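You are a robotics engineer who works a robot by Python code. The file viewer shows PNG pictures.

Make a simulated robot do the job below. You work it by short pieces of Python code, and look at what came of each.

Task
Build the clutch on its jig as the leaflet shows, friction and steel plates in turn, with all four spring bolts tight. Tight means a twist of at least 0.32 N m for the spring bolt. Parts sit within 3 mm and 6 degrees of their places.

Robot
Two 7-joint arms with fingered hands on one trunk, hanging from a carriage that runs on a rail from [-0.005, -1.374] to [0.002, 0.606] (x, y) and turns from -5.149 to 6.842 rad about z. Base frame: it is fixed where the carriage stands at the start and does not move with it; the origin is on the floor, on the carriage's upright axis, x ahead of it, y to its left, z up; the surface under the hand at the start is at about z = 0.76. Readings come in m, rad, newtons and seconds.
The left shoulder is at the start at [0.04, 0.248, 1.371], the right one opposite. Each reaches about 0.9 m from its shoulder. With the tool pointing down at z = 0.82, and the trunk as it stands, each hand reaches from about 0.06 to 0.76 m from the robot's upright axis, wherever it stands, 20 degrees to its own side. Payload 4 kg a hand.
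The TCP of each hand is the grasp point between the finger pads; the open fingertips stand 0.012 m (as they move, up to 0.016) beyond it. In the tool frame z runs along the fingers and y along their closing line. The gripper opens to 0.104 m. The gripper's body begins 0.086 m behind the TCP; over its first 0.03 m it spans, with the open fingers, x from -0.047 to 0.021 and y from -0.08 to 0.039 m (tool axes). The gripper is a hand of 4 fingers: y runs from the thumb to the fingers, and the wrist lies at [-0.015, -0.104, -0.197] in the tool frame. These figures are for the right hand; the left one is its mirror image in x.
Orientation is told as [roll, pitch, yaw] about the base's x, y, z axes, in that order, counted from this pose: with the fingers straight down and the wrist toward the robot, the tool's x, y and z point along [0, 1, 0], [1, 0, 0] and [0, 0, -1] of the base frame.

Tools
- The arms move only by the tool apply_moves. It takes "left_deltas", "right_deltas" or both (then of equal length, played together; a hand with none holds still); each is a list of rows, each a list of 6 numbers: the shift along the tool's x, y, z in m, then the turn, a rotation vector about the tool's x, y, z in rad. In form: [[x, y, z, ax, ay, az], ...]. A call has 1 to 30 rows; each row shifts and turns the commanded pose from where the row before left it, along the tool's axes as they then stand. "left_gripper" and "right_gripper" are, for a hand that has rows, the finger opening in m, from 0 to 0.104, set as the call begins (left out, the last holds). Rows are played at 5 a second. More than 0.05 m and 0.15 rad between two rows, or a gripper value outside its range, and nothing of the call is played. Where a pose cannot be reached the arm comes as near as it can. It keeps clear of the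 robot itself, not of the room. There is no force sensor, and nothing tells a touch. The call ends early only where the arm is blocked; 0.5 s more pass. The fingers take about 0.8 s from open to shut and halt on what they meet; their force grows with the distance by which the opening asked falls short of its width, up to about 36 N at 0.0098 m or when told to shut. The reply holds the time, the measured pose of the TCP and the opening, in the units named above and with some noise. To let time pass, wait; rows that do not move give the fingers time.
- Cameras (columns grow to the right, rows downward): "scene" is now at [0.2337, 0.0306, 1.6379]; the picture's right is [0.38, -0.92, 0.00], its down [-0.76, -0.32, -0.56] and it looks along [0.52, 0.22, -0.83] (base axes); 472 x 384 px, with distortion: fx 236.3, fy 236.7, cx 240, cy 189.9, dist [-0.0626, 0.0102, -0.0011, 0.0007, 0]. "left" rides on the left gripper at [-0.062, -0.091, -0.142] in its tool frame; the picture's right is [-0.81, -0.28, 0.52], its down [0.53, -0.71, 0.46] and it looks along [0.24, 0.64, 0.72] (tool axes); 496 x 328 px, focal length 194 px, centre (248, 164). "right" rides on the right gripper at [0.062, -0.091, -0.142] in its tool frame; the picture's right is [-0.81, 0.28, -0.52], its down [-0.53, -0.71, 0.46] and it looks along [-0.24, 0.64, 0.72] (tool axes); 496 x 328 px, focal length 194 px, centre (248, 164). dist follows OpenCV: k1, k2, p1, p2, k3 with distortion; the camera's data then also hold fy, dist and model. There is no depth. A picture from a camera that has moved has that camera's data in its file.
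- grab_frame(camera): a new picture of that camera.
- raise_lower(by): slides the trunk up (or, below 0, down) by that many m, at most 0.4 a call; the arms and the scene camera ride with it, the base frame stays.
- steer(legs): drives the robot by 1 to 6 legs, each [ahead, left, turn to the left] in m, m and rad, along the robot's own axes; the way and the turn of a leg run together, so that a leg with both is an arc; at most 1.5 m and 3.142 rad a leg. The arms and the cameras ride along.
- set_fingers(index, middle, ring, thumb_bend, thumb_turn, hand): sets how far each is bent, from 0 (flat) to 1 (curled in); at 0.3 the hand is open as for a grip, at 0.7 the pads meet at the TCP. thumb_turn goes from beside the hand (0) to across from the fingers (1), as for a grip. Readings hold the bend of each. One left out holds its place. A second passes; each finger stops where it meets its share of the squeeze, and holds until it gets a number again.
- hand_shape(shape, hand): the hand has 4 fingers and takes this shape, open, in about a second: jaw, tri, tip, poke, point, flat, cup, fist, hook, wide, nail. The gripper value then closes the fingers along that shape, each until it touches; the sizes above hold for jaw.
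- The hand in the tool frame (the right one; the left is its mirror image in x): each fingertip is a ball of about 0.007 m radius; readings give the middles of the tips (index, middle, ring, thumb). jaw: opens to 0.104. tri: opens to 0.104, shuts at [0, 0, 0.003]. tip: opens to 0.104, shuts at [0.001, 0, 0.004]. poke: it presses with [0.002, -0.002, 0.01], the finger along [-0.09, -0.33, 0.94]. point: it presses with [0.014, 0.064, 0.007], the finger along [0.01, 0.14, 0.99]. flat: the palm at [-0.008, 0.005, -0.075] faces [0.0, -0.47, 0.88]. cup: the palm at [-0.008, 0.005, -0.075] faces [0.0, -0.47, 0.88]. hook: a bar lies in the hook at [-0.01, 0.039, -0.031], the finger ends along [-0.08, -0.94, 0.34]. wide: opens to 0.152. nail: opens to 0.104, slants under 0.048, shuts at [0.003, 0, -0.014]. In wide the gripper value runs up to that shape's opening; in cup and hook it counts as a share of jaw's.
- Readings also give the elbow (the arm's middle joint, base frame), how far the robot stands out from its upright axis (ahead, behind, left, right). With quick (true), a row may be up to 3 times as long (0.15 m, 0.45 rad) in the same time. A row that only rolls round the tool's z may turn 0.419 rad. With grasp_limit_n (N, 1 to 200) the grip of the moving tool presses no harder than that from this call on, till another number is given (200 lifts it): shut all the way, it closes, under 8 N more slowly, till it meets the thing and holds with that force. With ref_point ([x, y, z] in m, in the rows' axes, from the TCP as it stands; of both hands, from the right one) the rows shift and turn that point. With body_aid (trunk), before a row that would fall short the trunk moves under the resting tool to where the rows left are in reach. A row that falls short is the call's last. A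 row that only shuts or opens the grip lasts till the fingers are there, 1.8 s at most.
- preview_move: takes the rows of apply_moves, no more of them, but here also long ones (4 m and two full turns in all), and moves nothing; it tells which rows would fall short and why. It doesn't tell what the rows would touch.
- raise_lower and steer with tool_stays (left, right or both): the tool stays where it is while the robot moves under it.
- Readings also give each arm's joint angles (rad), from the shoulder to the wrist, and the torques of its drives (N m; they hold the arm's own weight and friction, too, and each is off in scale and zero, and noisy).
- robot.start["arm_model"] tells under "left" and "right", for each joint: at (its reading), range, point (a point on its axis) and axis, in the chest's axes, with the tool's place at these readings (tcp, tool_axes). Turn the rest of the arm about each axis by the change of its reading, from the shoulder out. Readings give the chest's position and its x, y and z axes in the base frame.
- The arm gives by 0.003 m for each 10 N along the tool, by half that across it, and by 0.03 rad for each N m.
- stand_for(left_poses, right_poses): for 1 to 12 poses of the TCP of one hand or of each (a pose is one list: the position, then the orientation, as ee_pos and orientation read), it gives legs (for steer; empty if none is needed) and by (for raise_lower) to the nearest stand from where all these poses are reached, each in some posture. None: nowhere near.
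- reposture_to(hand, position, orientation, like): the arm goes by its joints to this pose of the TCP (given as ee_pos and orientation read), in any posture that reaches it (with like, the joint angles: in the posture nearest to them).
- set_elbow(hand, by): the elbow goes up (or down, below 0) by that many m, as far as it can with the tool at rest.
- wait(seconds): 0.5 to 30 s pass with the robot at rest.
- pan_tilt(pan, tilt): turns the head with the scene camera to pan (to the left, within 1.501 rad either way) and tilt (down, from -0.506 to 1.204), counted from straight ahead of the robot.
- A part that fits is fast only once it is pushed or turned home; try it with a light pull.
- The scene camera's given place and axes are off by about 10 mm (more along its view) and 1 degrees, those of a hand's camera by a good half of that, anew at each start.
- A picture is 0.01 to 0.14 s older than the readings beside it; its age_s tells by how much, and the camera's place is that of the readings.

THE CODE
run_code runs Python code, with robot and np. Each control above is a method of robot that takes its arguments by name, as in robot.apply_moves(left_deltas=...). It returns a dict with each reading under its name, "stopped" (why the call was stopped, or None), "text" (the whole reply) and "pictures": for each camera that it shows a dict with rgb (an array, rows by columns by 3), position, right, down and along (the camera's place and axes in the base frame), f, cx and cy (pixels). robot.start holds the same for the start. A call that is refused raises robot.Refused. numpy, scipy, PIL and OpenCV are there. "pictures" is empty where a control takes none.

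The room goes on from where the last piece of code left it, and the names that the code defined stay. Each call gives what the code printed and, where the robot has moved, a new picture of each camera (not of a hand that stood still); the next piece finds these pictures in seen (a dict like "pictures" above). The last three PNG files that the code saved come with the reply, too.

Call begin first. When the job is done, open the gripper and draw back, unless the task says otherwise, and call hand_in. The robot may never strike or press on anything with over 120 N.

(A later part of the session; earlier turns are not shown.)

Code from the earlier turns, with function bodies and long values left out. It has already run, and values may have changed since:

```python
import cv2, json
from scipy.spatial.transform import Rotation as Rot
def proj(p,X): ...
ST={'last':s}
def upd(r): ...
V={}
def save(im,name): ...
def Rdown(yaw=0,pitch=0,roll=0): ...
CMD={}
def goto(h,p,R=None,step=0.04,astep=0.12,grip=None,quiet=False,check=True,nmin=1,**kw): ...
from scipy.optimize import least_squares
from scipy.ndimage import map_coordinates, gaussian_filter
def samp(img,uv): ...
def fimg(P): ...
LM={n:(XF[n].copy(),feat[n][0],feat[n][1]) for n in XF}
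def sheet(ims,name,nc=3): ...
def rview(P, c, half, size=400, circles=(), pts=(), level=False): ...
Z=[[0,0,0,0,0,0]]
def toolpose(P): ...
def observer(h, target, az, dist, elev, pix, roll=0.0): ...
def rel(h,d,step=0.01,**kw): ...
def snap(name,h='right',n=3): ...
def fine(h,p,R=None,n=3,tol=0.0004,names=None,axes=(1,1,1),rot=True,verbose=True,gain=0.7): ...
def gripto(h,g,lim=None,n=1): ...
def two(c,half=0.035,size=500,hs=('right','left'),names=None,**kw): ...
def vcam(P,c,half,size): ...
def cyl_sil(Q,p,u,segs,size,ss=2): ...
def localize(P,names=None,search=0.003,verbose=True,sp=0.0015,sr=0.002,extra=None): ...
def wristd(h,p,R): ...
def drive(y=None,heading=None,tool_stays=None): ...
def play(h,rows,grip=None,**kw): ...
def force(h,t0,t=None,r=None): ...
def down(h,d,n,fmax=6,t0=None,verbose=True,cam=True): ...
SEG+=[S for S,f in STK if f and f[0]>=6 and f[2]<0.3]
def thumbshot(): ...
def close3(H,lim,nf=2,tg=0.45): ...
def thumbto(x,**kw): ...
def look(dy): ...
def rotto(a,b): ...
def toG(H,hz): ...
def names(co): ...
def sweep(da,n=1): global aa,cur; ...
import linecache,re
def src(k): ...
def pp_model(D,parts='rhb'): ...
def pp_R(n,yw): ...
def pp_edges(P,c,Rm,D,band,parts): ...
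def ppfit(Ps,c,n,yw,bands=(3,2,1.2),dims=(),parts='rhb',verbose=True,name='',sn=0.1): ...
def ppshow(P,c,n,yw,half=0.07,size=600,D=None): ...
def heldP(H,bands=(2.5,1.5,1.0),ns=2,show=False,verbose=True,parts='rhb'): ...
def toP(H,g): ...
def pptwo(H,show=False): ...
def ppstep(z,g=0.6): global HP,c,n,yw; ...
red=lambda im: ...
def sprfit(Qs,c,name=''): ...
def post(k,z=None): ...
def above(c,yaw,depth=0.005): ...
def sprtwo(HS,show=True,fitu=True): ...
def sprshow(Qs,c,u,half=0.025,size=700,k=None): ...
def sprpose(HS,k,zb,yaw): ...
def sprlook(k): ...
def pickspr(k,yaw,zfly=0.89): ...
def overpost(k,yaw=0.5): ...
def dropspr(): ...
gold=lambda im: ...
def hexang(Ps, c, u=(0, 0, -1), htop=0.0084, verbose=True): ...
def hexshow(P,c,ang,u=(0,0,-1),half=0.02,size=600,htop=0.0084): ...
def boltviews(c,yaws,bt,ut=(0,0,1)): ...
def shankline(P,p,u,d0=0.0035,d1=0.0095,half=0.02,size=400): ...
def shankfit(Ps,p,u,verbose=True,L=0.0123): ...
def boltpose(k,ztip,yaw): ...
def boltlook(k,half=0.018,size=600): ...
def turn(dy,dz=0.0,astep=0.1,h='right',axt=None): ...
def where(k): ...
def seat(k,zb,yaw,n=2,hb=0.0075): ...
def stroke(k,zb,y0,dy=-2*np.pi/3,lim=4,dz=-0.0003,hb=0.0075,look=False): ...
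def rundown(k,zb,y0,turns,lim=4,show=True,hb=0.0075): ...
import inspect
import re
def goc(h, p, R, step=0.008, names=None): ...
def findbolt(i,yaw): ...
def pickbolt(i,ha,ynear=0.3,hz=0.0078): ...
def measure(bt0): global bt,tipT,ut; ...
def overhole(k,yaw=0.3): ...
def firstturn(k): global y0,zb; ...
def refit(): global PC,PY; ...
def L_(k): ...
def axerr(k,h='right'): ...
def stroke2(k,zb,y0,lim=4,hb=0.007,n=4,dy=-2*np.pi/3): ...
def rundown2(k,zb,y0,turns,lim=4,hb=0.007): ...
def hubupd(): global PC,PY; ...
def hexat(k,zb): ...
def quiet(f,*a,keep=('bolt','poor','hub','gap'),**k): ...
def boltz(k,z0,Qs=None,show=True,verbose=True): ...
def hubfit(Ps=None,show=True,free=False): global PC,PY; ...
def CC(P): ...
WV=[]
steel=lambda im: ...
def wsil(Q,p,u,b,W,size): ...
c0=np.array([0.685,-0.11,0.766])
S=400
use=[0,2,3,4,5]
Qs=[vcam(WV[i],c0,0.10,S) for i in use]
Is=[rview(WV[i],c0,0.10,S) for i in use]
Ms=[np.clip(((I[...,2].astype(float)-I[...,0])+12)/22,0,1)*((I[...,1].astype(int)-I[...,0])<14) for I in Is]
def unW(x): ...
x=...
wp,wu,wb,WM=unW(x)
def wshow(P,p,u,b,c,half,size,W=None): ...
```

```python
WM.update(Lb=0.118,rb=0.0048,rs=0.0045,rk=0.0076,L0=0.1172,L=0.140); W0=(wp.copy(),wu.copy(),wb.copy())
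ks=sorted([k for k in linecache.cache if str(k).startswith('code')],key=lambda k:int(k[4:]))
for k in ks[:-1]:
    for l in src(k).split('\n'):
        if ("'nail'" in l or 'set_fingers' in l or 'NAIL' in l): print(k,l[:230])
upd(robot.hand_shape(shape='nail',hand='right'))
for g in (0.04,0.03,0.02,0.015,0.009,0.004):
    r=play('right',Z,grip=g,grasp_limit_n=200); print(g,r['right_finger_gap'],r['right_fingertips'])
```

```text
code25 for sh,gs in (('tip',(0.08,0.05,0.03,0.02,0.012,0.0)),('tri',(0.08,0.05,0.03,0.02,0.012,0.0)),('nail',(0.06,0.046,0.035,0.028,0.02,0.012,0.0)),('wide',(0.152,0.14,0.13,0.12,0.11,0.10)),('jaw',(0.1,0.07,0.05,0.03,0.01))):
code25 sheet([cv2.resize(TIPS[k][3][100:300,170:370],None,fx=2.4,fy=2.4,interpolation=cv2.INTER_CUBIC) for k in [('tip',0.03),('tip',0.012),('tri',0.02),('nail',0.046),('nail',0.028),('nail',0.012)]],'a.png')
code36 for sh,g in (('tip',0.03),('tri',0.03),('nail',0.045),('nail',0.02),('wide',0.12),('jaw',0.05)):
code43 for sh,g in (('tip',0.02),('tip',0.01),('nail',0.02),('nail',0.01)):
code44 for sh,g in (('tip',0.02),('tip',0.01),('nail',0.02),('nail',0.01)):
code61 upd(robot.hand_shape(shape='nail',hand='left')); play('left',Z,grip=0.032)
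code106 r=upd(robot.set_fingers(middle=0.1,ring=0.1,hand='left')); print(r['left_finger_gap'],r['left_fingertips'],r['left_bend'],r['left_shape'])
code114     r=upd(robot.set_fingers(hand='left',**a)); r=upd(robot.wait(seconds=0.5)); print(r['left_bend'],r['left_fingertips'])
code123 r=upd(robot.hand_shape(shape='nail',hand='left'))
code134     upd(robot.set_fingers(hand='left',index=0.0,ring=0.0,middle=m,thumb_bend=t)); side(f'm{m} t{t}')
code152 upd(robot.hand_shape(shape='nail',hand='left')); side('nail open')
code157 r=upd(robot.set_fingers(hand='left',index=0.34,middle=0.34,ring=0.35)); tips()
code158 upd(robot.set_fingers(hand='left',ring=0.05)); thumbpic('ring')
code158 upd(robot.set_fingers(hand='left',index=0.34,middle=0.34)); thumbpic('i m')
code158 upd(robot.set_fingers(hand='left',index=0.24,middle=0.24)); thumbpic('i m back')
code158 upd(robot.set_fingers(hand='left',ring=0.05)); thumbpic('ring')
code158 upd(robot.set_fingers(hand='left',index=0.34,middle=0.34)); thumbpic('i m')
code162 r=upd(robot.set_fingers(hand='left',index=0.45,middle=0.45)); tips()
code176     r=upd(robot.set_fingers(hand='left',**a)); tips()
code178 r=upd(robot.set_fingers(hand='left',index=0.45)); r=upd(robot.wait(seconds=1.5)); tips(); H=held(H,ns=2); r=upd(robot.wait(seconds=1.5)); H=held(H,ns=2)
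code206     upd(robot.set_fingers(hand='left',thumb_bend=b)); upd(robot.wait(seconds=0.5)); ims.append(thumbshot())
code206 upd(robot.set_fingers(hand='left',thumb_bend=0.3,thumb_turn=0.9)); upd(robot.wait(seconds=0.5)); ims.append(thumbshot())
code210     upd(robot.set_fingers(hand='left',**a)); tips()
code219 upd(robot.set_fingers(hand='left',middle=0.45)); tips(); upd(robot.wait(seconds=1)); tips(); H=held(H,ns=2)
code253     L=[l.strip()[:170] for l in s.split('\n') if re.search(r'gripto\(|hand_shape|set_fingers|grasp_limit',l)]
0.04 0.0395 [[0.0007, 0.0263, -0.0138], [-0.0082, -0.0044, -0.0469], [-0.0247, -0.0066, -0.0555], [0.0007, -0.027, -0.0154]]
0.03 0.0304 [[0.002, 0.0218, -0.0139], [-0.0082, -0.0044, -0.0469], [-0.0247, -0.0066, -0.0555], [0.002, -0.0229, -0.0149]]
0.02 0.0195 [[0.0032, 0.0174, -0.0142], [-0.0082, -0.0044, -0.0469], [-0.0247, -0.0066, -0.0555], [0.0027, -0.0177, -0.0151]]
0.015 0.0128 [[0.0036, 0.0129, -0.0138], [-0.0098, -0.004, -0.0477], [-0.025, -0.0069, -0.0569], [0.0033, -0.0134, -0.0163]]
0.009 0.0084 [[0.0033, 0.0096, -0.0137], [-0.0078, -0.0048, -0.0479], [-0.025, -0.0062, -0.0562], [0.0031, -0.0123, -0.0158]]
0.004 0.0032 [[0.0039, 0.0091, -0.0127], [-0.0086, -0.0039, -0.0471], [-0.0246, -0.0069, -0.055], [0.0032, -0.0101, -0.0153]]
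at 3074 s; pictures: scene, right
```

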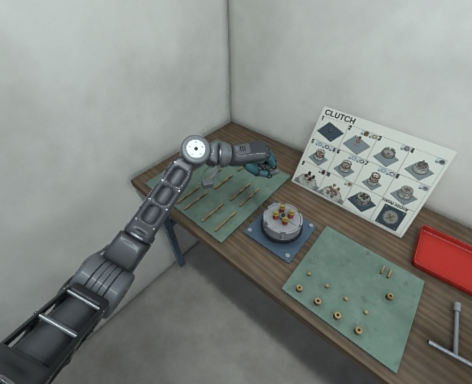

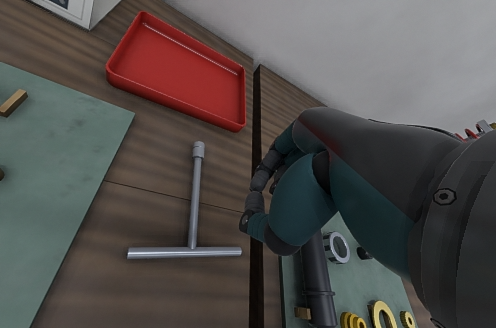

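```python
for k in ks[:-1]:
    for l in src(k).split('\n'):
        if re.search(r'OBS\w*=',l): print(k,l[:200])
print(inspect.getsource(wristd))
def handbox(h,p,R):
    s=1 if h=='right' else -1
    pts=[[x*s,y,z] for x in (-0.047,0.028) for y in (-0.052,0.041) for z in (-0.129,-0.012)]
    pts+=[[x*s,y,-0.1] for x in (-0.047,0.021) for y in (-0.08,0.039)]
    w=p+R@[-0.015*s,-0.104,-0.197]; c=p+R@[0.062*s,-0.091,-0.142]
    X=p+np.array(pts)@R.T
    return X,w,c
GP=wp+wu*0.04
for az in (2.2,2.6,3.0):
  for roll in (-0.6,-0.3,0,0.3,0.6):
    p,R=observer('left',GP+[0,0,0.01],az,0.16,0.3,(400,150),roll); X,w,c=handbox('left',p,R)
    print(az,roll,'tcp',p.round(3),'z',R[:,2].round(2),'minz',X[:,2].min().round(3),'w',w.round(2),'cam',c.round(2),'wd',round(wristd('left',p,R),2))
```

```text
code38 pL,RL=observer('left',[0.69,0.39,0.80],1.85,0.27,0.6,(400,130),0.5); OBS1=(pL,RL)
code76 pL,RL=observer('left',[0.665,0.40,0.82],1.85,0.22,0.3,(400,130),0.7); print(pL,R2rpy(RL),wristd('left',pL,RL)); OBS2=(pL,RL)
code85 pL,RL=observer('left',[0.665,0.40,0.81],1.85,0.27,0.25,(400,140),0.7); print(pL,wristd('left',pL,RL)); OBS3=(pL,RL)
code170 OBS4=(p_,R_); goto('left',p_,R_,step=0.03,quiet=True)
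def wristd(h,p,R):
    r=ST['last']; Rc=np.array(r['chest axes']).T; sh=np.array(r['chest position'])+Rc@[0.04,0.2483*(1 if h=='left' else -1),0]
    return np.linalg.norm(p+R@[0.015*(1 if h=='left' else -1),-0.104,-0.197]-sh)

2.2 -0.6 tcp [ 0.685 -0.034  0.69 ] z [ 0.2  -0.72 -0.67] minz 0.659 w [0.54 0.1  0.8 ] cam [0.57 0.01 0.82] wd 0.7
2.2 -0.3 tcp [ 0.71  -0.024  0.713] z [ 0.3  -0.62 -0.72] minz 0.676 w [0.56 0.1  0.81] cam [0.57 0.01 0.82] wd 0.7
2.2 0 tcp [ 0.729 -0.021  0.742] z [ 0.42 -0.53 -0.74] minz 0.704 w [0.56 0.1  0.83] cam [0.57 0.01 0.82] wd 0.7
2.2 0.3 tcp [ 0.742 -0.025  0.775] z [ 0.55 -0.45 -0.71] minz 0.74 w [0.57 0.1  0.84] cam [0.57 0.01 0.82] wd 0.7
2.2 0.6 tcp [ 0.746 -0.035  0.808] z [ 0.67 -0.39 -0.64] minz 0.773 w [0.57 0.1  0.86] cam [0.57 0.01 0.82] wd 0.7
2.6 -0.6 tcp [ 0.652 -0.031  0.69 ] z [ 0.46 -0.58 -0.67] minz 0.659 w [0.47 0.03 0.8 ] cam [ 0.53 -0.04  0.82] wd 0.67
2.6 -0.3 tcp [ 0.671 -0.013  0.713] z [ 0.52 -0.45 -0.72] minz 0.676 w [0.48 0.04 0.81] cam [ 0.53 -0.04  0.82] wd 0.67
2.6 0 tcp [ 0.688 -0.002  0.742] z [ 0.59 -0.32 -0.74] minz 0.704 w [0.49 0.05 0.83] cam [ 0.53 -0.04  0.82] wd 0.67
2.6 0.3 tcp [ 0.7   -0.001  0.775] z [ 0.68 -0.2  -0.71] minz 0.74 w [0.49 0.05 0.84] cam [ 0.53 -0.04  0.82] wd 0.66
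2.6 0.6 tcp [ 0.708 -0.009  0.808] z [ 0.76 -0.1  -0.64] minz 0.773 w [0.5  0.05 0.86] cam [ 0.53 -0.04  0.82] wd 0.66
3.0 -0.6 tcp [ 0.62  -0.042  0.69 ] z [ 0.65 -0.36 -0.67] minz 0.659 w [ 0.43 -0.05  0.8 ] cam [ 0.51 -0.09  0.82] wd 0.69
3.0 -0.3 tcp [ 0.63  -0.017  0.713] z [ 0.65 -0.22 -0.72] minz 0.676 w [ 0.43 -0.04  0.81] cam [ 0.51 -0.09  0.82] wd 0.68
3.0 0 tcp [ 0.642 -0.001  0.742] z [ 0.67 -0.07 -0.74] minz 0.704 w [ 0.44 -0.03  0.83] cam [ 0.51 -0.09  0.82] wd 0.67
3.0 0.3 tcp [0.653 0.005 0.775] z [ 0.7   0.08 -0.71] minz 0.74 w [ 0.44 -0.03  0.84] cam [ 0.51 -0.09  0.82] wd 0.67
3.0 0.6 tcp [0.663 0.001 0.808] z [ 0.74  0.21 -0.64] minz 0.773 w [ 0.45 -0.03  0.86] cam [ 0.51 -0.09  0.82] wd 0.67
at 3074 s; pictures: none, as the robot has not moved
```

```python
def cloud(h,p,R):
    s=1 if h=='right' else -1
    g=[[x*s,y,z] for x in np.linspace(-0.047,0.028,4) for y in np.linspace(-0.06,0.045,5) for z in np.linspace(-0.129,0.0,6)]
    g+=[[-0.015*s+a,-0.104*t+b,-0.197*t] for t in (0.6,0.8,1.0,1.2) for a in (-0.04,0.04) for b in (-0.04,0.04)]
    g+=[[0.062*s+a,-0.091+b,-0.142+c] for a in (-0.02,0.02) for b in (-0.02,0.02) for c in (-0.02,0.02)]
    return p+np.array(g)@R.T
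def hdist(pl,Rl,pr,Rr): return np.linalg.norm(cloud('left',pl,Rl)[:,None]-cloud('right',pr,Rr)[None],axis=2).min()
goto('right',[0.66,-0.10,0.86],Rdown(0.9),quiet=True,grip=0.024)
drive(y=0.05)
YW=0.118+np.pi/2; RW=Rdown(YW); GP=wp+wu*0.04
OBW=observer('left',GP+[0,0,0.01],2.6,0.19,0.25,(400,150),0.8); X,w,c=handbox('left',*OBW)
print(OBW[0].round(3),X[:,2].min(),w,c,wristd('left',*OBW),wristd('right',GP,RW),hdist(*OBW,GP,RW))
goto('right',[GP[0],GP[1],0.81],RW,step=0.02,quiet=False)
goto('left',OBW[0]+[-0.02,0.06,0.10],OBW[1],quiet=True); goto('left',*OBW,step=0.02)
ims=[]; Qs=two(GP+[0,0,0.035],0.06,800); sheet(ims,'a.png',2); print(V['kleft']['nlm'],V['kright']['nlm'])
```

```text
t=3078.5 left: [0.6762, 0.3856, 0.9718] [0.2, -0.684, -0.863] gap 0.0002 | right: [0.6579, -0.1792, 0.86] [-0.003, 0.001, 0.899] gap 0.0236 stopped: None
robot [0.0003, 0.0519, 0.204] chest [0.0007, 0.0485, 1.1153] out [0.755, 0.094, 0.446, 0.602] elbows [0.1986, 0.4715, 0.9337] [0.2947, -0.439, 1.0838] stopped None
[ 0.682 -0.002  0.836] 0.7936383393753611 [0.46960696 0.06030354 0.86225857] [ 0.50408876 -0.01953319  0.82276044] 0.5927545086330206 0.6190063677922257 0.021604498043172528
t=3081.6 right [0.663, -0.1122, 0.8095] [-0.001, -0.002, 1.685] gap 0.0236 err mm [ 1.3  2.6 -0.5] mrad [ 2. -1. -4.]
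t=3087.1 left [0.6821, -0.0018, 0.8368] [0.458, -0.931, -0.624] gap 0.0002 err mm [-0.3  0.3  0.4] mrad [-3.  2.  0.]
0 6
at 3087 s; pictures: scene, right, left, a.png
```

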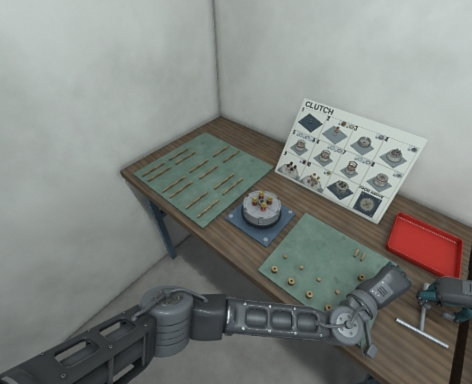

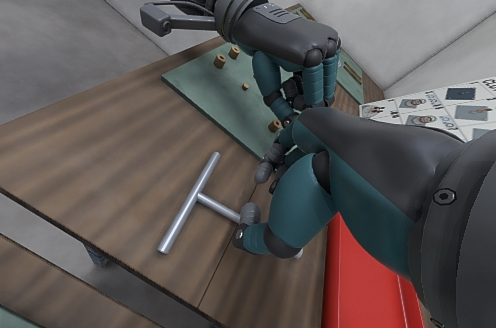

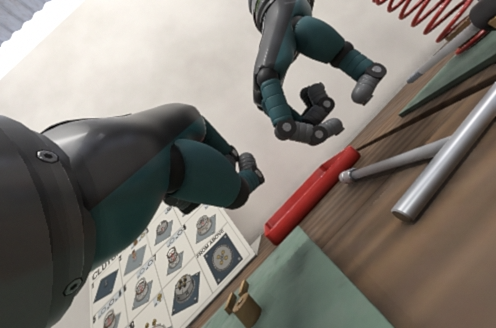

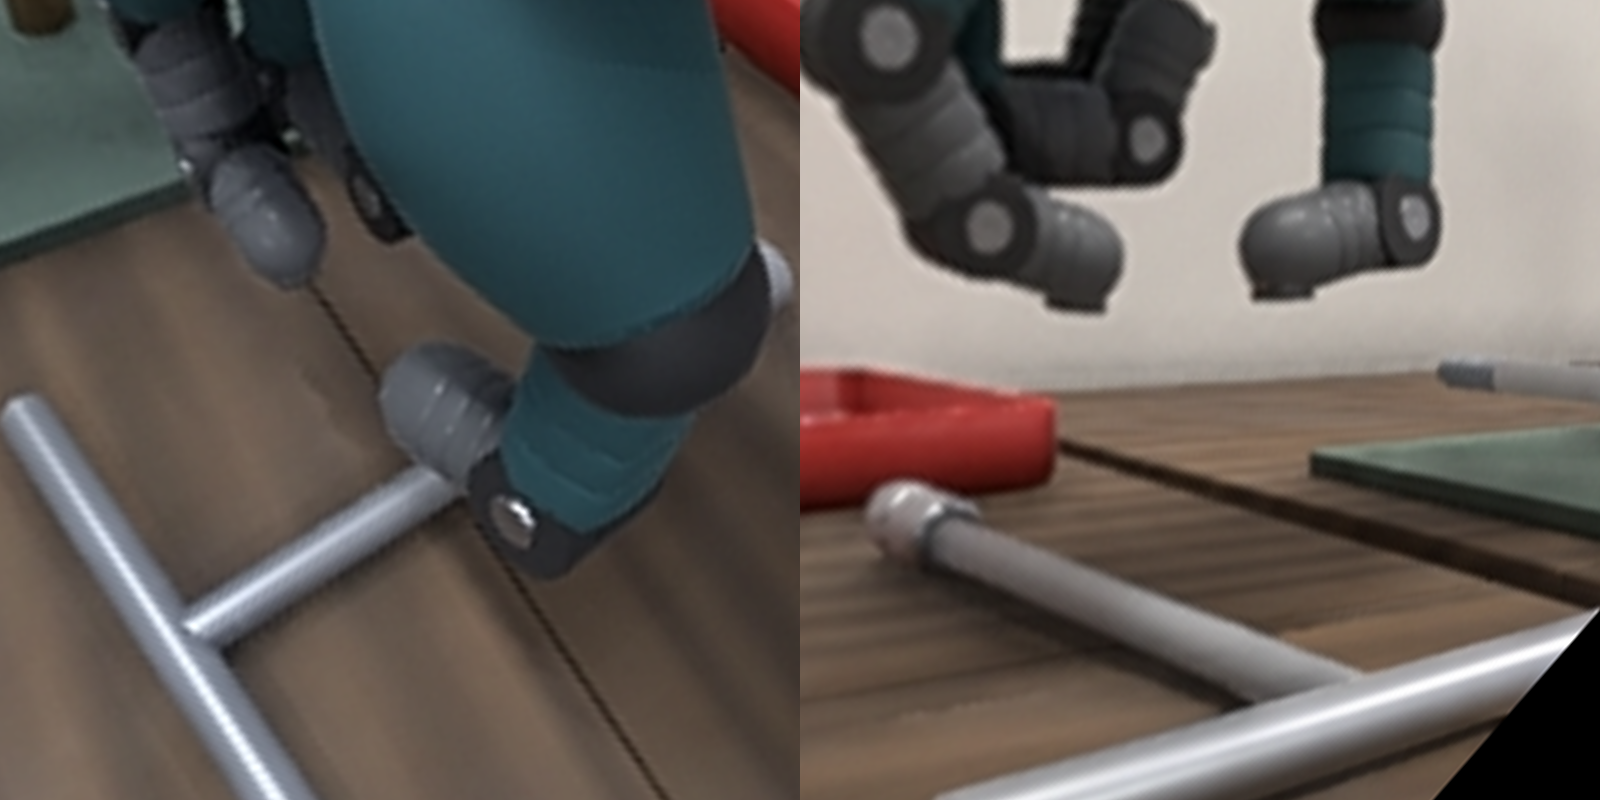

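```python
NT=np.array([0.003,-0.0002,-0.0145]); GP=wp+wu*0.043
play('right',Z,grip=0.021)
def npose(h): return np.array([GP[0],GP[1],0.76+h])-RW@NT     # h: ball centres above the table
goc('right',npose(0.03),RW); P=fine('right',npose(0.024),RW,n=2); rel('right',npose(0.014)-toolpose(P)[0],step=0.004,quiet=True); P=fine('right',npose(0.013),RW,n=3)
def wlook(half=0.03,size=600):
    Qs={h:localize(snap('k'+h,h,3),verbose=False) for h in ('right','left')}; q,Rq=toolpose(V['kright']); c=q+Rq@NT
    return [wshow(Qs['right'],wp,wu,wb,c,half,size),rview(Qs['left'],c,half,size)]
sheet(wlook(0.035,800),'a.png',2); print(ST['last']['right_fingertips'])
```

```text
fine right [ 1.7 -0.8 -6.2] [-4.  3.  2.] lm5 -> [ 0.5  3.3 -0.2] [-11.  -2.   9.] lm6 -> [ 0.1 -0.4 -1.7] [ 7.  1. -5.] lm6
fine right [-0.9 -0.  -1.9] [ 7.  1. -3.] lm6 -> [-0.3  0.1 -0.3] [ 5.  1. -3.] lm7
[[0.0033, 0.0178, -0.0125], [-0.0086, -0.0039, -0.0471], [-0.0246, -0.0069, -0.055], [0.0038, -0.0189, -0.0145]]
at 3092 s; pictures: scene, right, a.png
```

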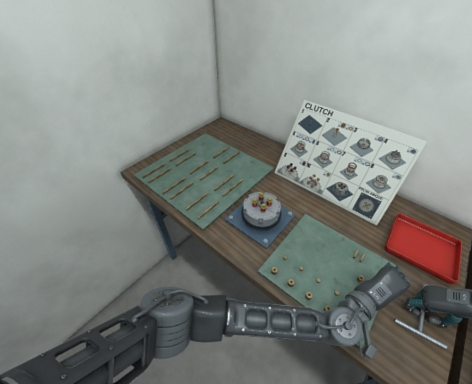

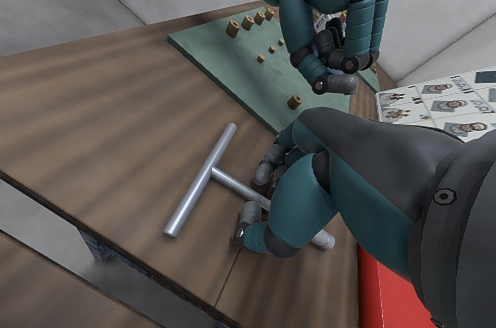

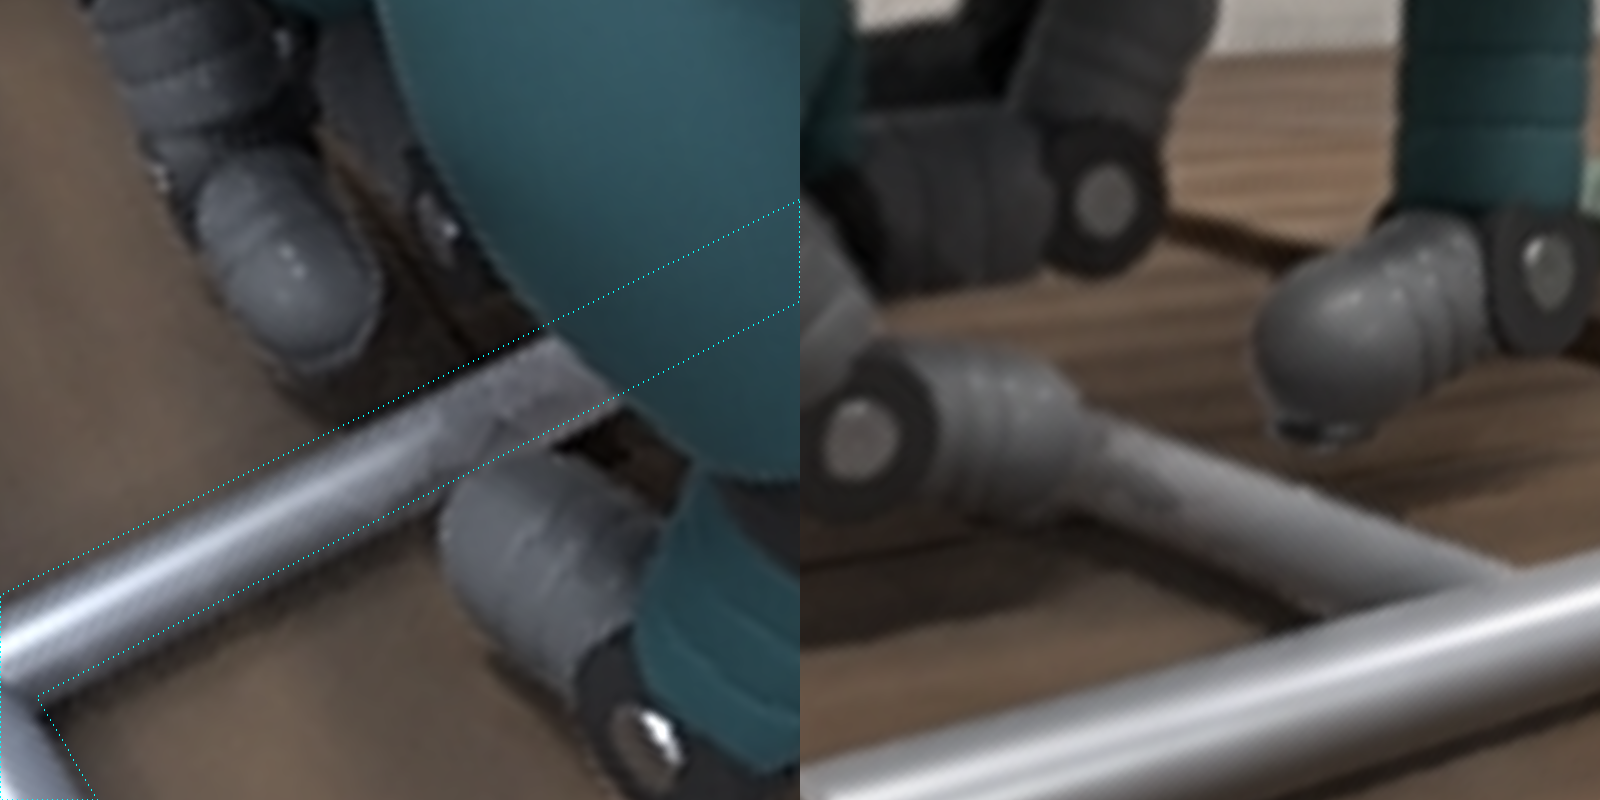

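```python
t0=np.array(ST['last']['right_joint torques'])
ok,t0=down('right',[0,0,-0.0007],10,fmax=2.0,t0=t0); print(ST['last']['right_fingertips'])
sheet(wlook(0.035,800),'a.png',2)
```

```text
cmd z 0.7585 at [ 0.6681 -0.1149  0.7572] F [0.2 0.  0.1]
  cmd z 0.7578 at [ 0.6685 -0.1137  0.7566] F [0.2 0.  0.1]
  cmd z 0.7571 at [ 0.6684 -0.1137  0.756 ] F [ 0.  -0.   0.1]
  cmd z 0.7564 at [ 0.6686 -0.1144  0.7559] F [0.2 0.1 0.2]
  cmd z 0.7557 at [ 0.6666 -0.1127  0.7547] F [0.2 0.3 0. ]
  cmd z 0.755 at [ 0.6689 -0.1157  0.7561] F [0.  0.  0.3]
  cmd z 0.7543 at [ 0.6683 -0.1149  0.7555] F [ 0.  -0.1  0.1]
  cmd z 0.7536 at [ 0.6682 -0.1135  0.7526] F [0.  0.2 0.1]
  cmd z 0.7529 at [ 0.6691 -0.1158  0.7545] F [-0.   0.1  1.1]
  cmd z 0.7522 at [ 0.6682 -0.1125  0.7526] F [0.6 0.7 1.5]
[[0.0028, 0.0179, -0.0144], [-0.0086, -0.0039, -0.0471], [-0.0246, -0.0069, -0.055], [0.0038, -0.0189, -0.0145]]
at 3097 s; pictures: scene, right, a.png
```

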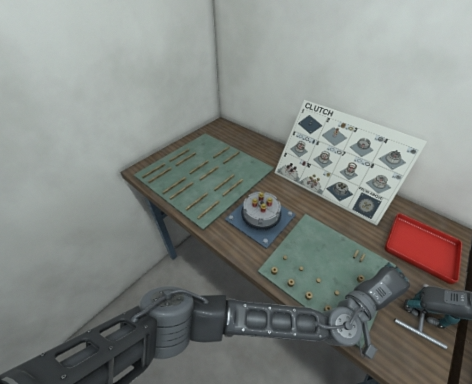

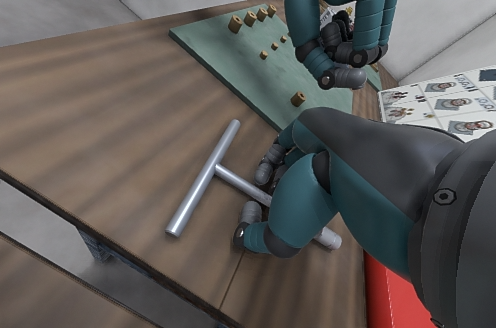

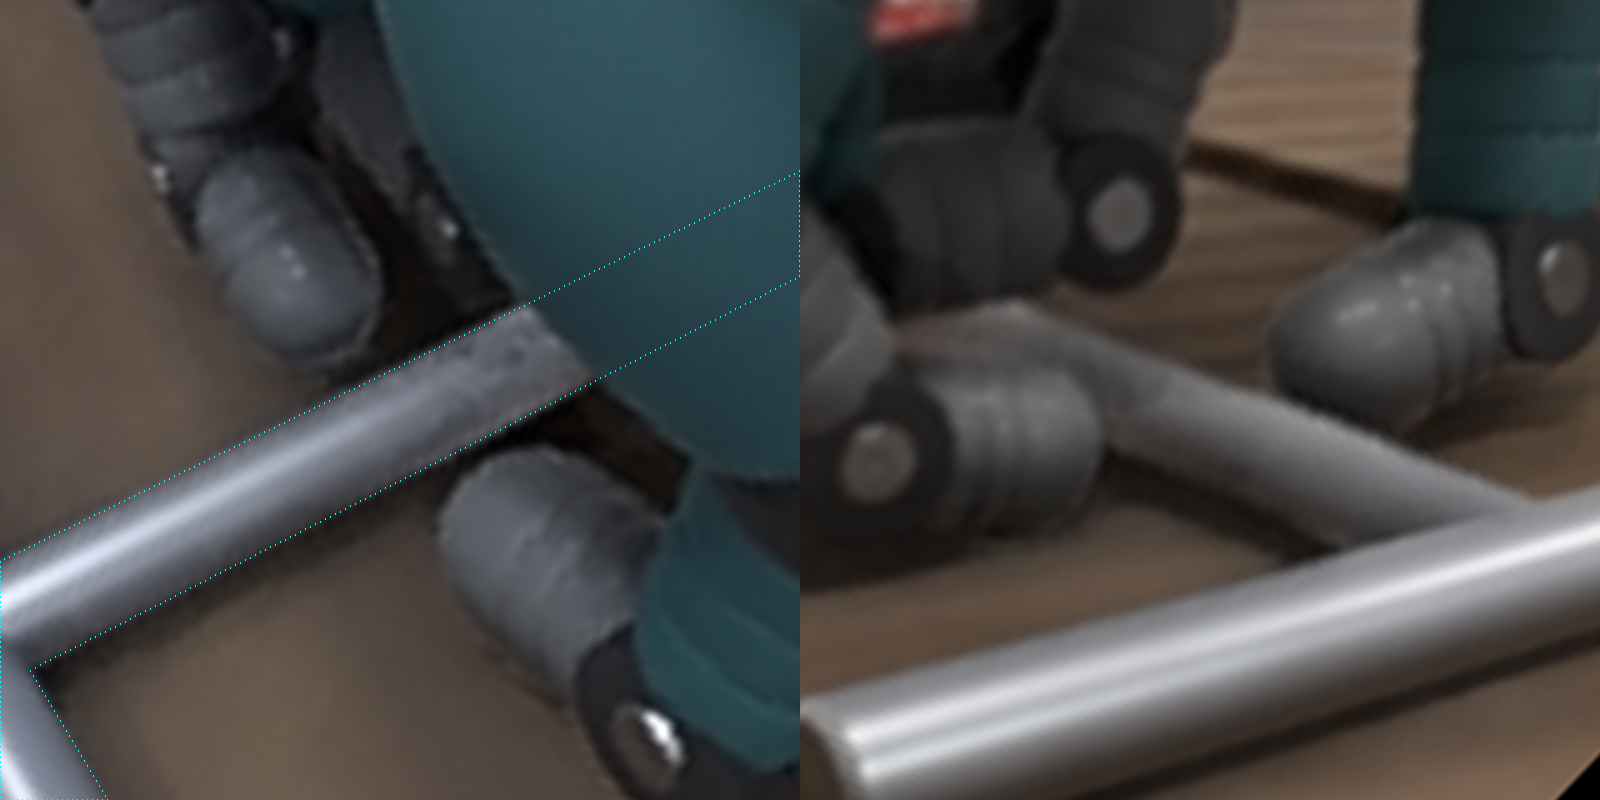

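```python
gripto('right',0.0,10,n=5); print(force('right',t0)); ims=wlook(0.035,600)
rel('right',[0,0,0.005],step=0.0015,quiet=True); print(ST['last']['right_fingertips'],force('right',t0)); ims+=wlook(0.035,600)
rel('right',[0,0,0.005],step=0.0015,quiet=True); print(ST['last']['right_fingertips'],force('right',t0)); ims+=wlook(0.08,600)
sheet(ims,'a.png',2)
```

```text
t=3098.9 grip right 0.0 -> gap 0.0049 tips [[0.004, 0.0066, -0.0143], [-0.0087, -0.0041, -0.0572], [-0.0244, -0.0063, -0.0639], [0.0029, -0.0113, -0.0164]]
[-0.82757996  0.2514988   1.08035253]
[[0.0043, 0.0069, -0.014], [-0.0076, -0.0023, -0.059], [-0.0244, -0.0052, -0.0658], [0.0029, -0.0113, -0.0164]] [ 0.36964589  0.60641861 -2.1436872 ]
[[0.0061, 0.0069, -0.0148], [-0.0082, -0.0024, -0.0586], [-0.0244, -0.0052, -0.0658], [0.0016, -0.0111, -0.0157]] [ 0.46191519  0.07481126 -1.49864526]
at 3101 s; pictures: scene, right, a.png
```

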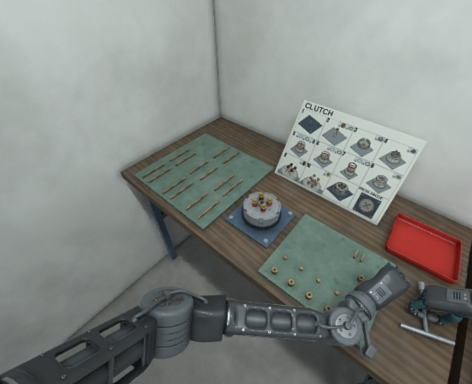

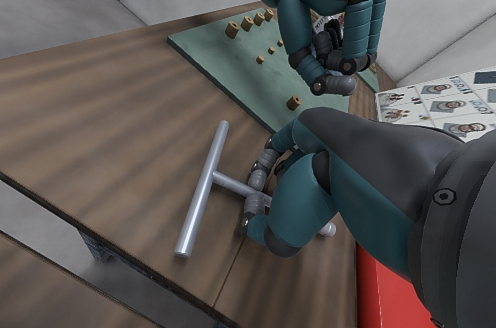

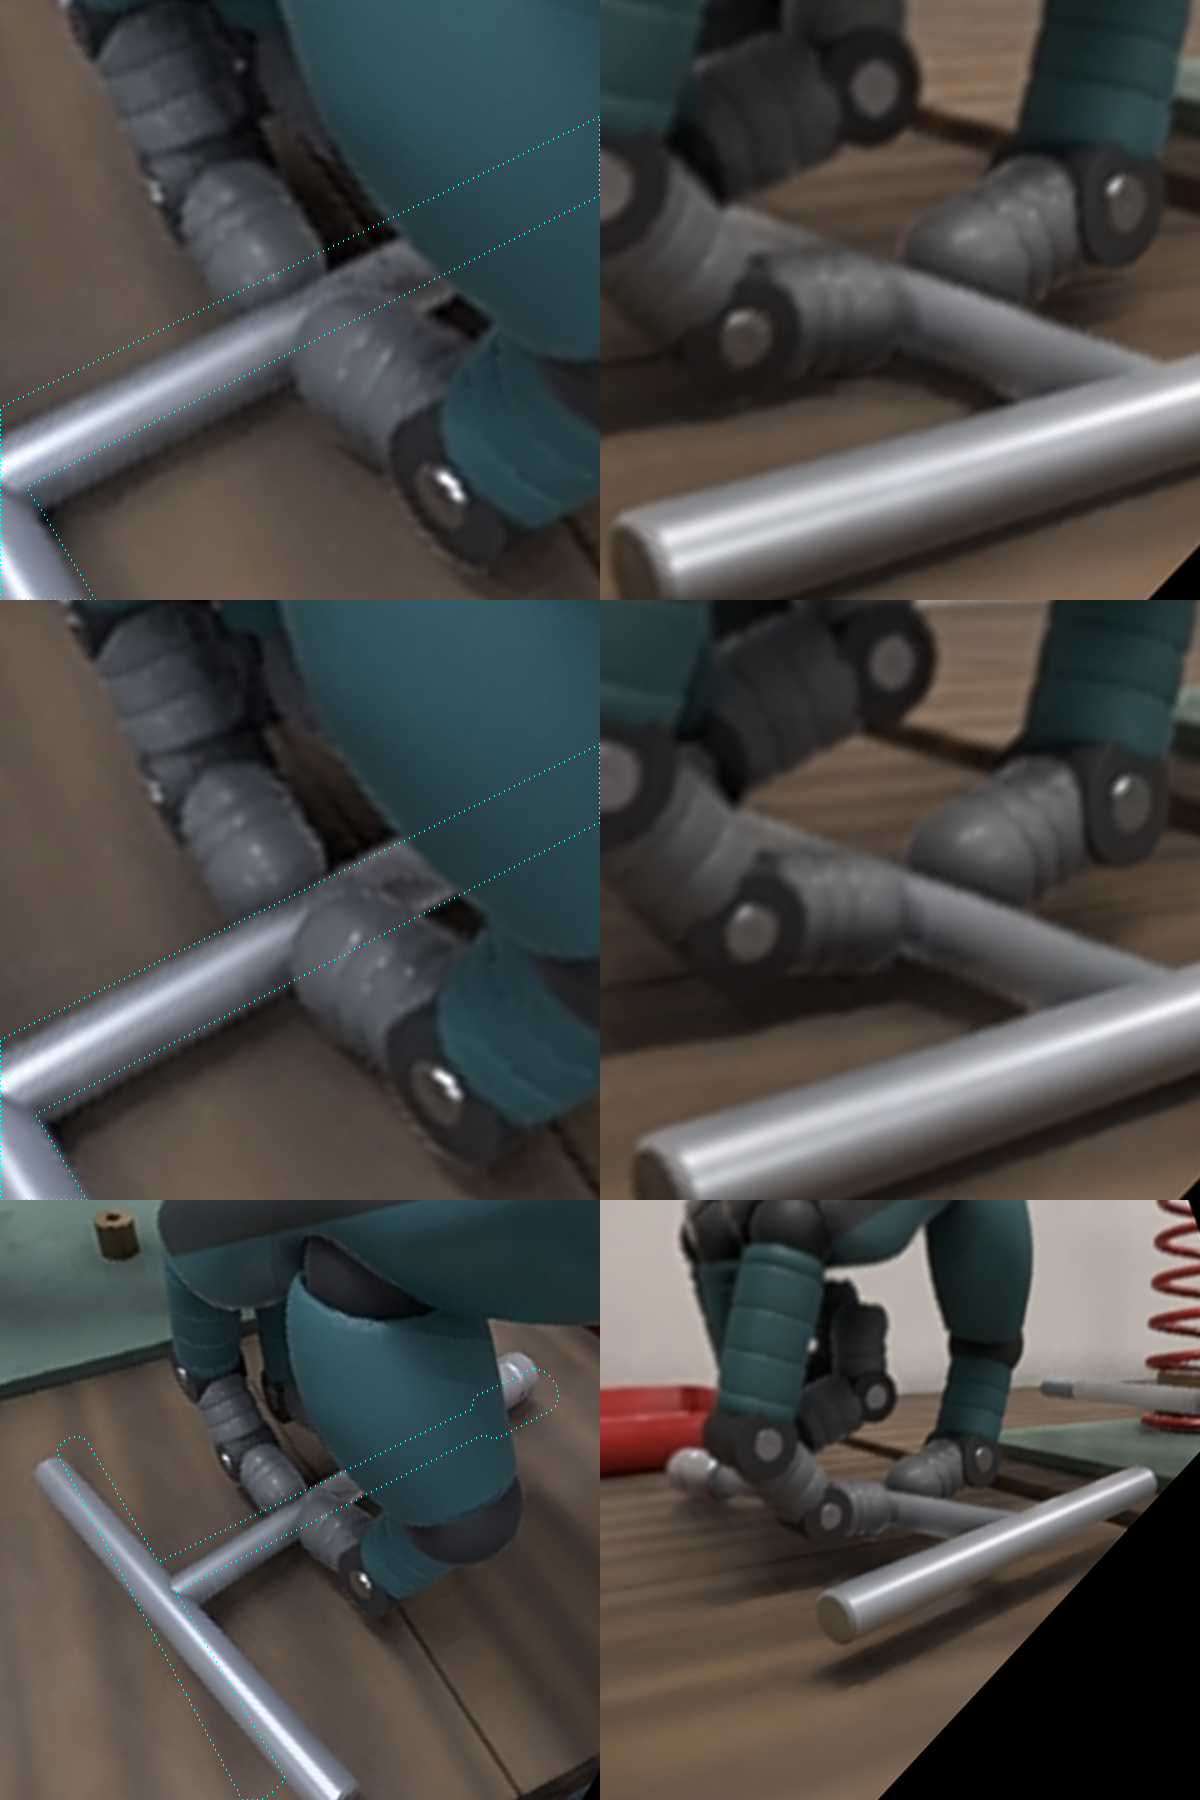

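```python
def wframe(u,b):
    u=np.array(u,float)/np.linalg.norm(u); b=np.array(b,float)-u*(u@b); b/=np.linalg.norm(b); return np.stack([b,np.cross(u,b),u],1)   # columns: bar, normal, shaft
def wstations():
    S=[([s,0,0],[1,0,0],WM['rb']) for s in np.arange(-0.055,0.0551,0.005) if abs(s)>0.007]
    S+=[([0,0,s],[0,0,1],WM['rs']) for s in np.arange(0.012,0.112,0.005)]+[([0,0,s],[0,0,1],WM['rk']) for s in np.arange(0.121,0.138,0.002)]
    return S
def wmeas(P,p,Rw,band,minb=70):
    I=fimg(P); o=P['position']; out=[]; H,Wd=I.shape[:2]; ds=np.arange(-band,band+1e-9,0.0001)
    def prof(X,n,t,offs):
        Y=X[None,None]+offs[:,None,None]*n+np.array([-0.0015,0,0.0015])[None,:,None]*t
        uv=proj(P,Y.reshape(-1,3))
        if uv[:,0].min()<2 or uv[:,1].min()<2 or uv[:,0].max()>Wd-3 or uv[:,1].max()>H-3 or (X-o)@P['along']<0.02: return None
        return samp(I,uv).reshape(len(offs),3,3).mean(1)
    for c,a,r_ in wstations():
        X=p+Rw@c; t=Rw@a; v=X-o; d=np.linalg.norm(v); n=np.cross(t,v/d)
        if np.linalg.norm(n)<0.3: continue
        n/=np.linalg.norm(n); px=d/P['f']*0.8; offs=np.arange(-band-r_-0.003,band+r_+0.003,0.0001); pr=prof(X,n,t,offs)
        if pr is None: continue
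        k=max(2,int(round(px/0.0001*0.7))); g=np.zeros(len(offs)); lp=np.log(pr+25); dd=lp[2*k:]-lp[:-2*k]; g[k:-k]=np.abs(dd.mean(1))+1.5*np.abs(dd[:,2]-dd[:,0])
        sc=np.sqrt(np.interp(ds-r_,offs,g)*np.interp(ds+r_,offs,g)); i=sc.argmax(); ins=pr[np.abs(offs-ds[i])<r_*0.6]
        if sc[i]>0.08 and 0<i<len(ds)-1 and ins.mean()>minb and ins[:,2].mean()>ins[:,0].mean()-12 and ins[:,1].mean()<ins[:,0].mean()+16: out.append((np.array(c,float),X+ds[i]*n,n,min(sc[i]/0.25,1)*0.0005/px))
    for c,a,r_ in (([-WM['Lb']/2,0,0],[-1,0,0],WM['rb']),([WM['Lb']/2,0,0],[1,0,0],WM['rb']),([0,0,WM['L']],[0,0,1],WM['rk'])):
        X=p+Rw@c; t=Rw@a; v=X-o; d=np.linalg.norm(v); v/=d; n=t-v*(t@v)
        if np.linalg.norm(n)<0.3: continue
        n/=np.linalg.norm(n); e=n-t*(n@t); e=e/np.linalg.norm(e)*r_ if np.linalg.norm(e)>0.02 else 0*e; X=X+e; px=d/P['f']*0.8
        offs=np.arange(-band-0.004,band+0.004,0.0001); pr=prof(X,n,np.cross(n,v)*0.7,offs)
        if pr is None: continue
        k=max(2,int(round(px/0.0001*0.7))); g=np.zeros(len(offs)); lp=np.log(pr+25); dd=lp[2*k:]-lp[:-2*k]; g[k:-k]=np.abs(dd.mean(1))+1.5*np.abs(dd[:,2]-dd[:,0])
        sc=np.interp(ds,offs,g); i=sc.argmax()
        if sc[i]>0.08 and 0<i<len(ds)-1: out.append((np.array(c,float)+Rw.T@e,X+ds[i]*n,n,2*min(sc[i]/0.25,1)*0.0005/px))
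    return out
def wfit(Ps,p,Rw,bands=(0.006,0.004,0.002,0.0012),verbose=True,pr=(0.004,0.05),cen=(0,0,0.045)):
    p0,Rw0=np.array(p,float),Rw.copy(); x=np.zeros(6); cen=np.array(cen,float)
    def un(x): R=Rot.from_rotvec(x[3:]).as_matrix()@Rw0; return p0+Rw0@cen+x[:3]-R@cen,R
    for band in bands:
        Ms=[wmeas(P,*un(x),band) for P in Ps]; M=sum(Ms,[]); c=np.array([m[0] for m in M]); X=np.array([m[1] for m in M]); N=np.array([m[2] for m in M]); w=np.array([m[3] for m in M]); s=max(band/5,0.0003)
        def res(x):
            pp,R=un(x); e=((pp+c@R.T-X)*N).sum(1)/s
            return np.concatenate([w*np.sign(e)*np.sqrt(np.log1p(e**2))*s/0.0003,x[:3]/pr[0],x[3:]/pr[1]])
        so=least_squares(res,x,x_scale=[0.001]*3+[0.01]*3); x=so.x
    pp,R=un(x); e=((pp+c@R.T-X)*N).sum(1)
    if verbose: print('wrench p',pp.round(4),'u',R[:,2].round(3),'b',R[:,0].round(3),'tip',(pp+R[:,2]*WM['L']).round(4),'n',[len(m) for m in Ms],'med mm',(np.median(np.abs(e))*1000).round(2))
    return pp,R
def wsh(P,p,Rw,c=None,half=0.09,size=700): return wshow(P,p,Rw[:,2],Rw[:,0],p+Rw[:,2]*0.05 if c is None else c,half,size)
Rw=Rot.from_rotvec([0,0,0.12]).as_matrix()@wframe(wu,wb); pw=GP+[0,-0.001,0.009]-Rw[:,2]*0.043
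for i in range(3):
    P=snap('t','right',3); Q=localize(P,verbose=False); pw,Rw=wfit([Q],pw,Rw); print(ST['last']['right_fingertips'][0],ST['last']['right_fingertips'][3]); upd(robot.wait(seconds=3))
QL=localize(snap('kleft','left',3),verbose=False)
sheet([wsh(Q,pw,Rw),wsh(QL,pw,Rw)],'a.png',2)
```

```text
wrench p [ 0.6241 -0.1299  0.7694] u [ 0.963  0.269 -0.002] b [-0.269  0.962 -0.047] tip [ 0.759  -0.0922  0.7691] n [34] med mm 0.06
[0.0061, 0.0069, -0.0148] [0.0016, -0.0111, -0.0157]
wrench p [ 0.6227 -0.1266  0.7683] u [0.985 0.166 0.044] b [-0.165  0.986 -0.025] tip [ 0.7607 -0.1034  0.7745] n [39] med mm 0.08
[0.0046, 0.0069, -0.0142] [0.0033, -0.0107, -0.0146]
wrench p [ 0.6224 -0.1244  0.7685] u [0.994 0.103 0.044] b [-0.108  0.987  0.122] tip [ 0.7615 -0.11    0.7747] n [40] med mm 0.16
[0.0046, 0.0069, -0.0142] [0.0042, -0.0109, -0.0149]
at 3110 s; pictures: scene, a.png
```

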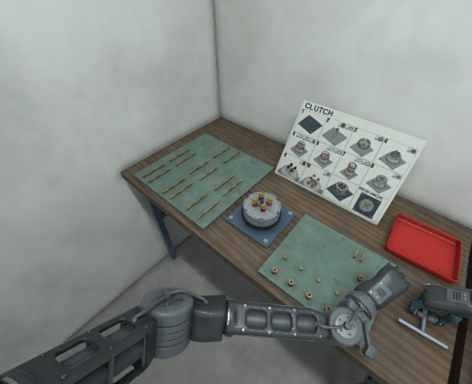

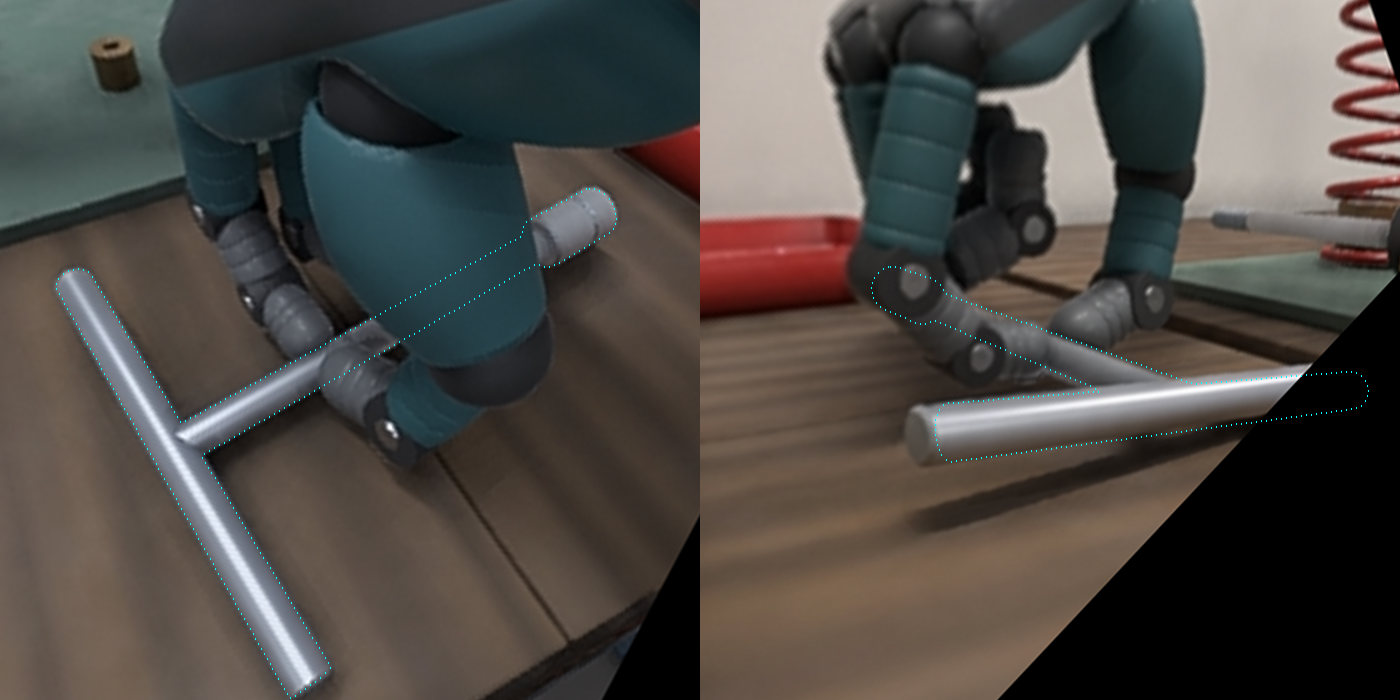

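```python
for S_ in SEG:
    if S_['name'][0]!='j': print({k:(np.round(v,4) if isinstance(v,np.ndarray) else v) for k,v in S_.items() if k in ('name','a','b','A','B','p0','p1')}) if any(isinstance(v,np.ndarray) and v.shape==(3,) and v[1]<0.05 and v[0]>0.3 for v in S_.values()) else None
print(SEG[0].keys()); print({k:np.round(v[0],4) for k,v in LM.items() if v[0][1]<0.15})
goto('left',OBW[0]+[-0.02,0.16,0.06],OBW[1],step=0.03)
P=snap('t','right',3); Q=localize(P,verbose=False); pw,Rw=wfit([Q],pw,Rw); print(P['nlm'],ST['last']['right_fingertips'])
```

```text
{'name': 'plate', 'A': array([0.7525, 0.32  , 0.7671]), 'B': array([0.7533, 0.4865, 0.7671])}
{'name': 'rmat', 'A': array([ 0.4981, -0.0105,  0.7656]), 'B': array([0.4994, 0.2865, 0.7656])}
{'name': 'rmat', 'A': array([ 0.7735, -0.0105,  0.7673]), 'B': array([0.7748, 0.2865, 0.7673])}
{'name': 'rmat', 'A': array([ 0.5025, -0.0167,  0.7666]), 'B': array([ 0.77  , -0.0177,  0.7666])}
dict_keys(['name', 'A', 'B', 'n', 'w', 'mode', 'ds'])
{'hold3': array([0.5261, 0.1436, 0.7817]), 'hold4': array([0.5259, 0.0885, 0.7817]), 'peg3': array([0.5822, 0.1435, 0.7742]), 'peg4': array([0.5819, 0.0882, 0.7741]), 'washer': array([0.5553, 0.1218, 0.7687])}
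t=3111.8 left [0.6623, 0.1577, 0.8952] [0.456, -0.93, -0.626] gap 0.0002 err mm [-0.1 -0.2 -1.2] mrad [-3.  3. -3.]
wrench p [ 0.6223 -0.1187  0.7677] u [0.994 0.101 0.05 ] b [-0.107  0.985  0.137] tip [ 0.7614 -0.1046  0.7746] n [41] med mm 0.19
13 [[0.0046, 0.0069, -0.0142], [-0.0082, -0.0024, -0.0586], [-0.0244, -0.0052, -0.0658], [0.0042, -0.0109, -0.0149]]
at 3112 s; pictures: scene, left
```

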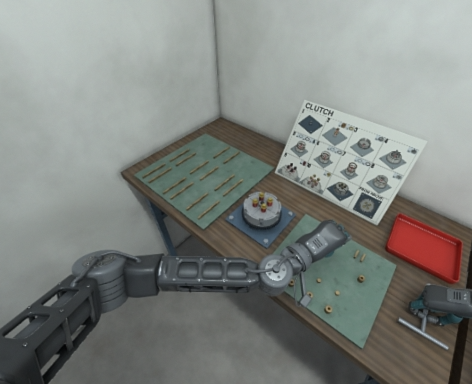

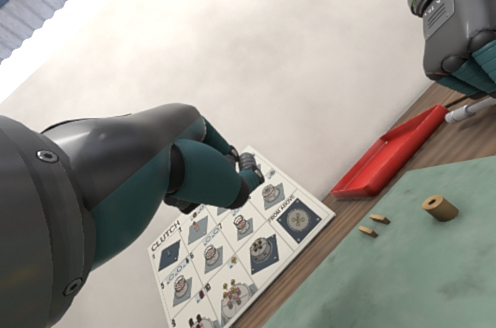

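```python
def held_w(verbose=True,h='right',n=3):
    # refit the wrench, starting from its last pose in the tool frame
    global pw,Rw,WT
    P=snap('k'+h,h,n); Q=localize(P,verbose=False); q,Rq=toolpose(P); pw,Rw=wfit([Q],q+Rq@WT[0],Rq@WT[1],verbose=verbose); WT=(Rq.T@(pw-q),Rq.T@Rw); return Q
q,Rq=toolpose(P); WT=(Rq.T@(pw-q),Rq.T@Rw)
rel('right',[0,0,0.022],step=0.004,quiet=True); held_w()
goto('right',CMD['right'][0]+[-0.02,0.03,0],Rdown(YW-0.8),step=0.008,astep=0.06,quiet=True); held_w()
goto('right',CMD['right'][0]+[-0.012,0.03,0],Rdown(YW-1.67),step=0.008,astep=0.06,quiet=True); Q=held_w(); print(ST['last']['right_fingertips'])
sheet([wsh(Q,pw,Rw)],'a.png',1)
```

```text
wrench p [ 0.6208 -0.1197  0.7908] u [0.993 0.102 0.055] b [-0.109  0.984  0.14 ] tip [ 0.7599 -0.1055  0.7985] n [40] med mm 0.16
wrench p [ 0.6101 -0.056   0.7934] u [ 0.762 -0.645  0.053] b [0.635 0.761 0.13 ] tip [ 0.7169 -0.1463  0.8007] n [38] med mm 0.08
wrench p [ 0.6339 -0.0065  0.7916] u [-0.003 -0.999  0.05 ] b [0.992 0.003 0.13 ] tip [ 0.6334 -0.1463  0.7986] n [34] med mm 0.09
[[0.0046, 0.0069, -0.0142], [-0.0082, -0.0024, -0.0586], [-0.0244, -0.0052, -0.0658], [0.0042, -0.0109, -0.0149]]
at 3120 s; pictures: scene, right, a.png
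```

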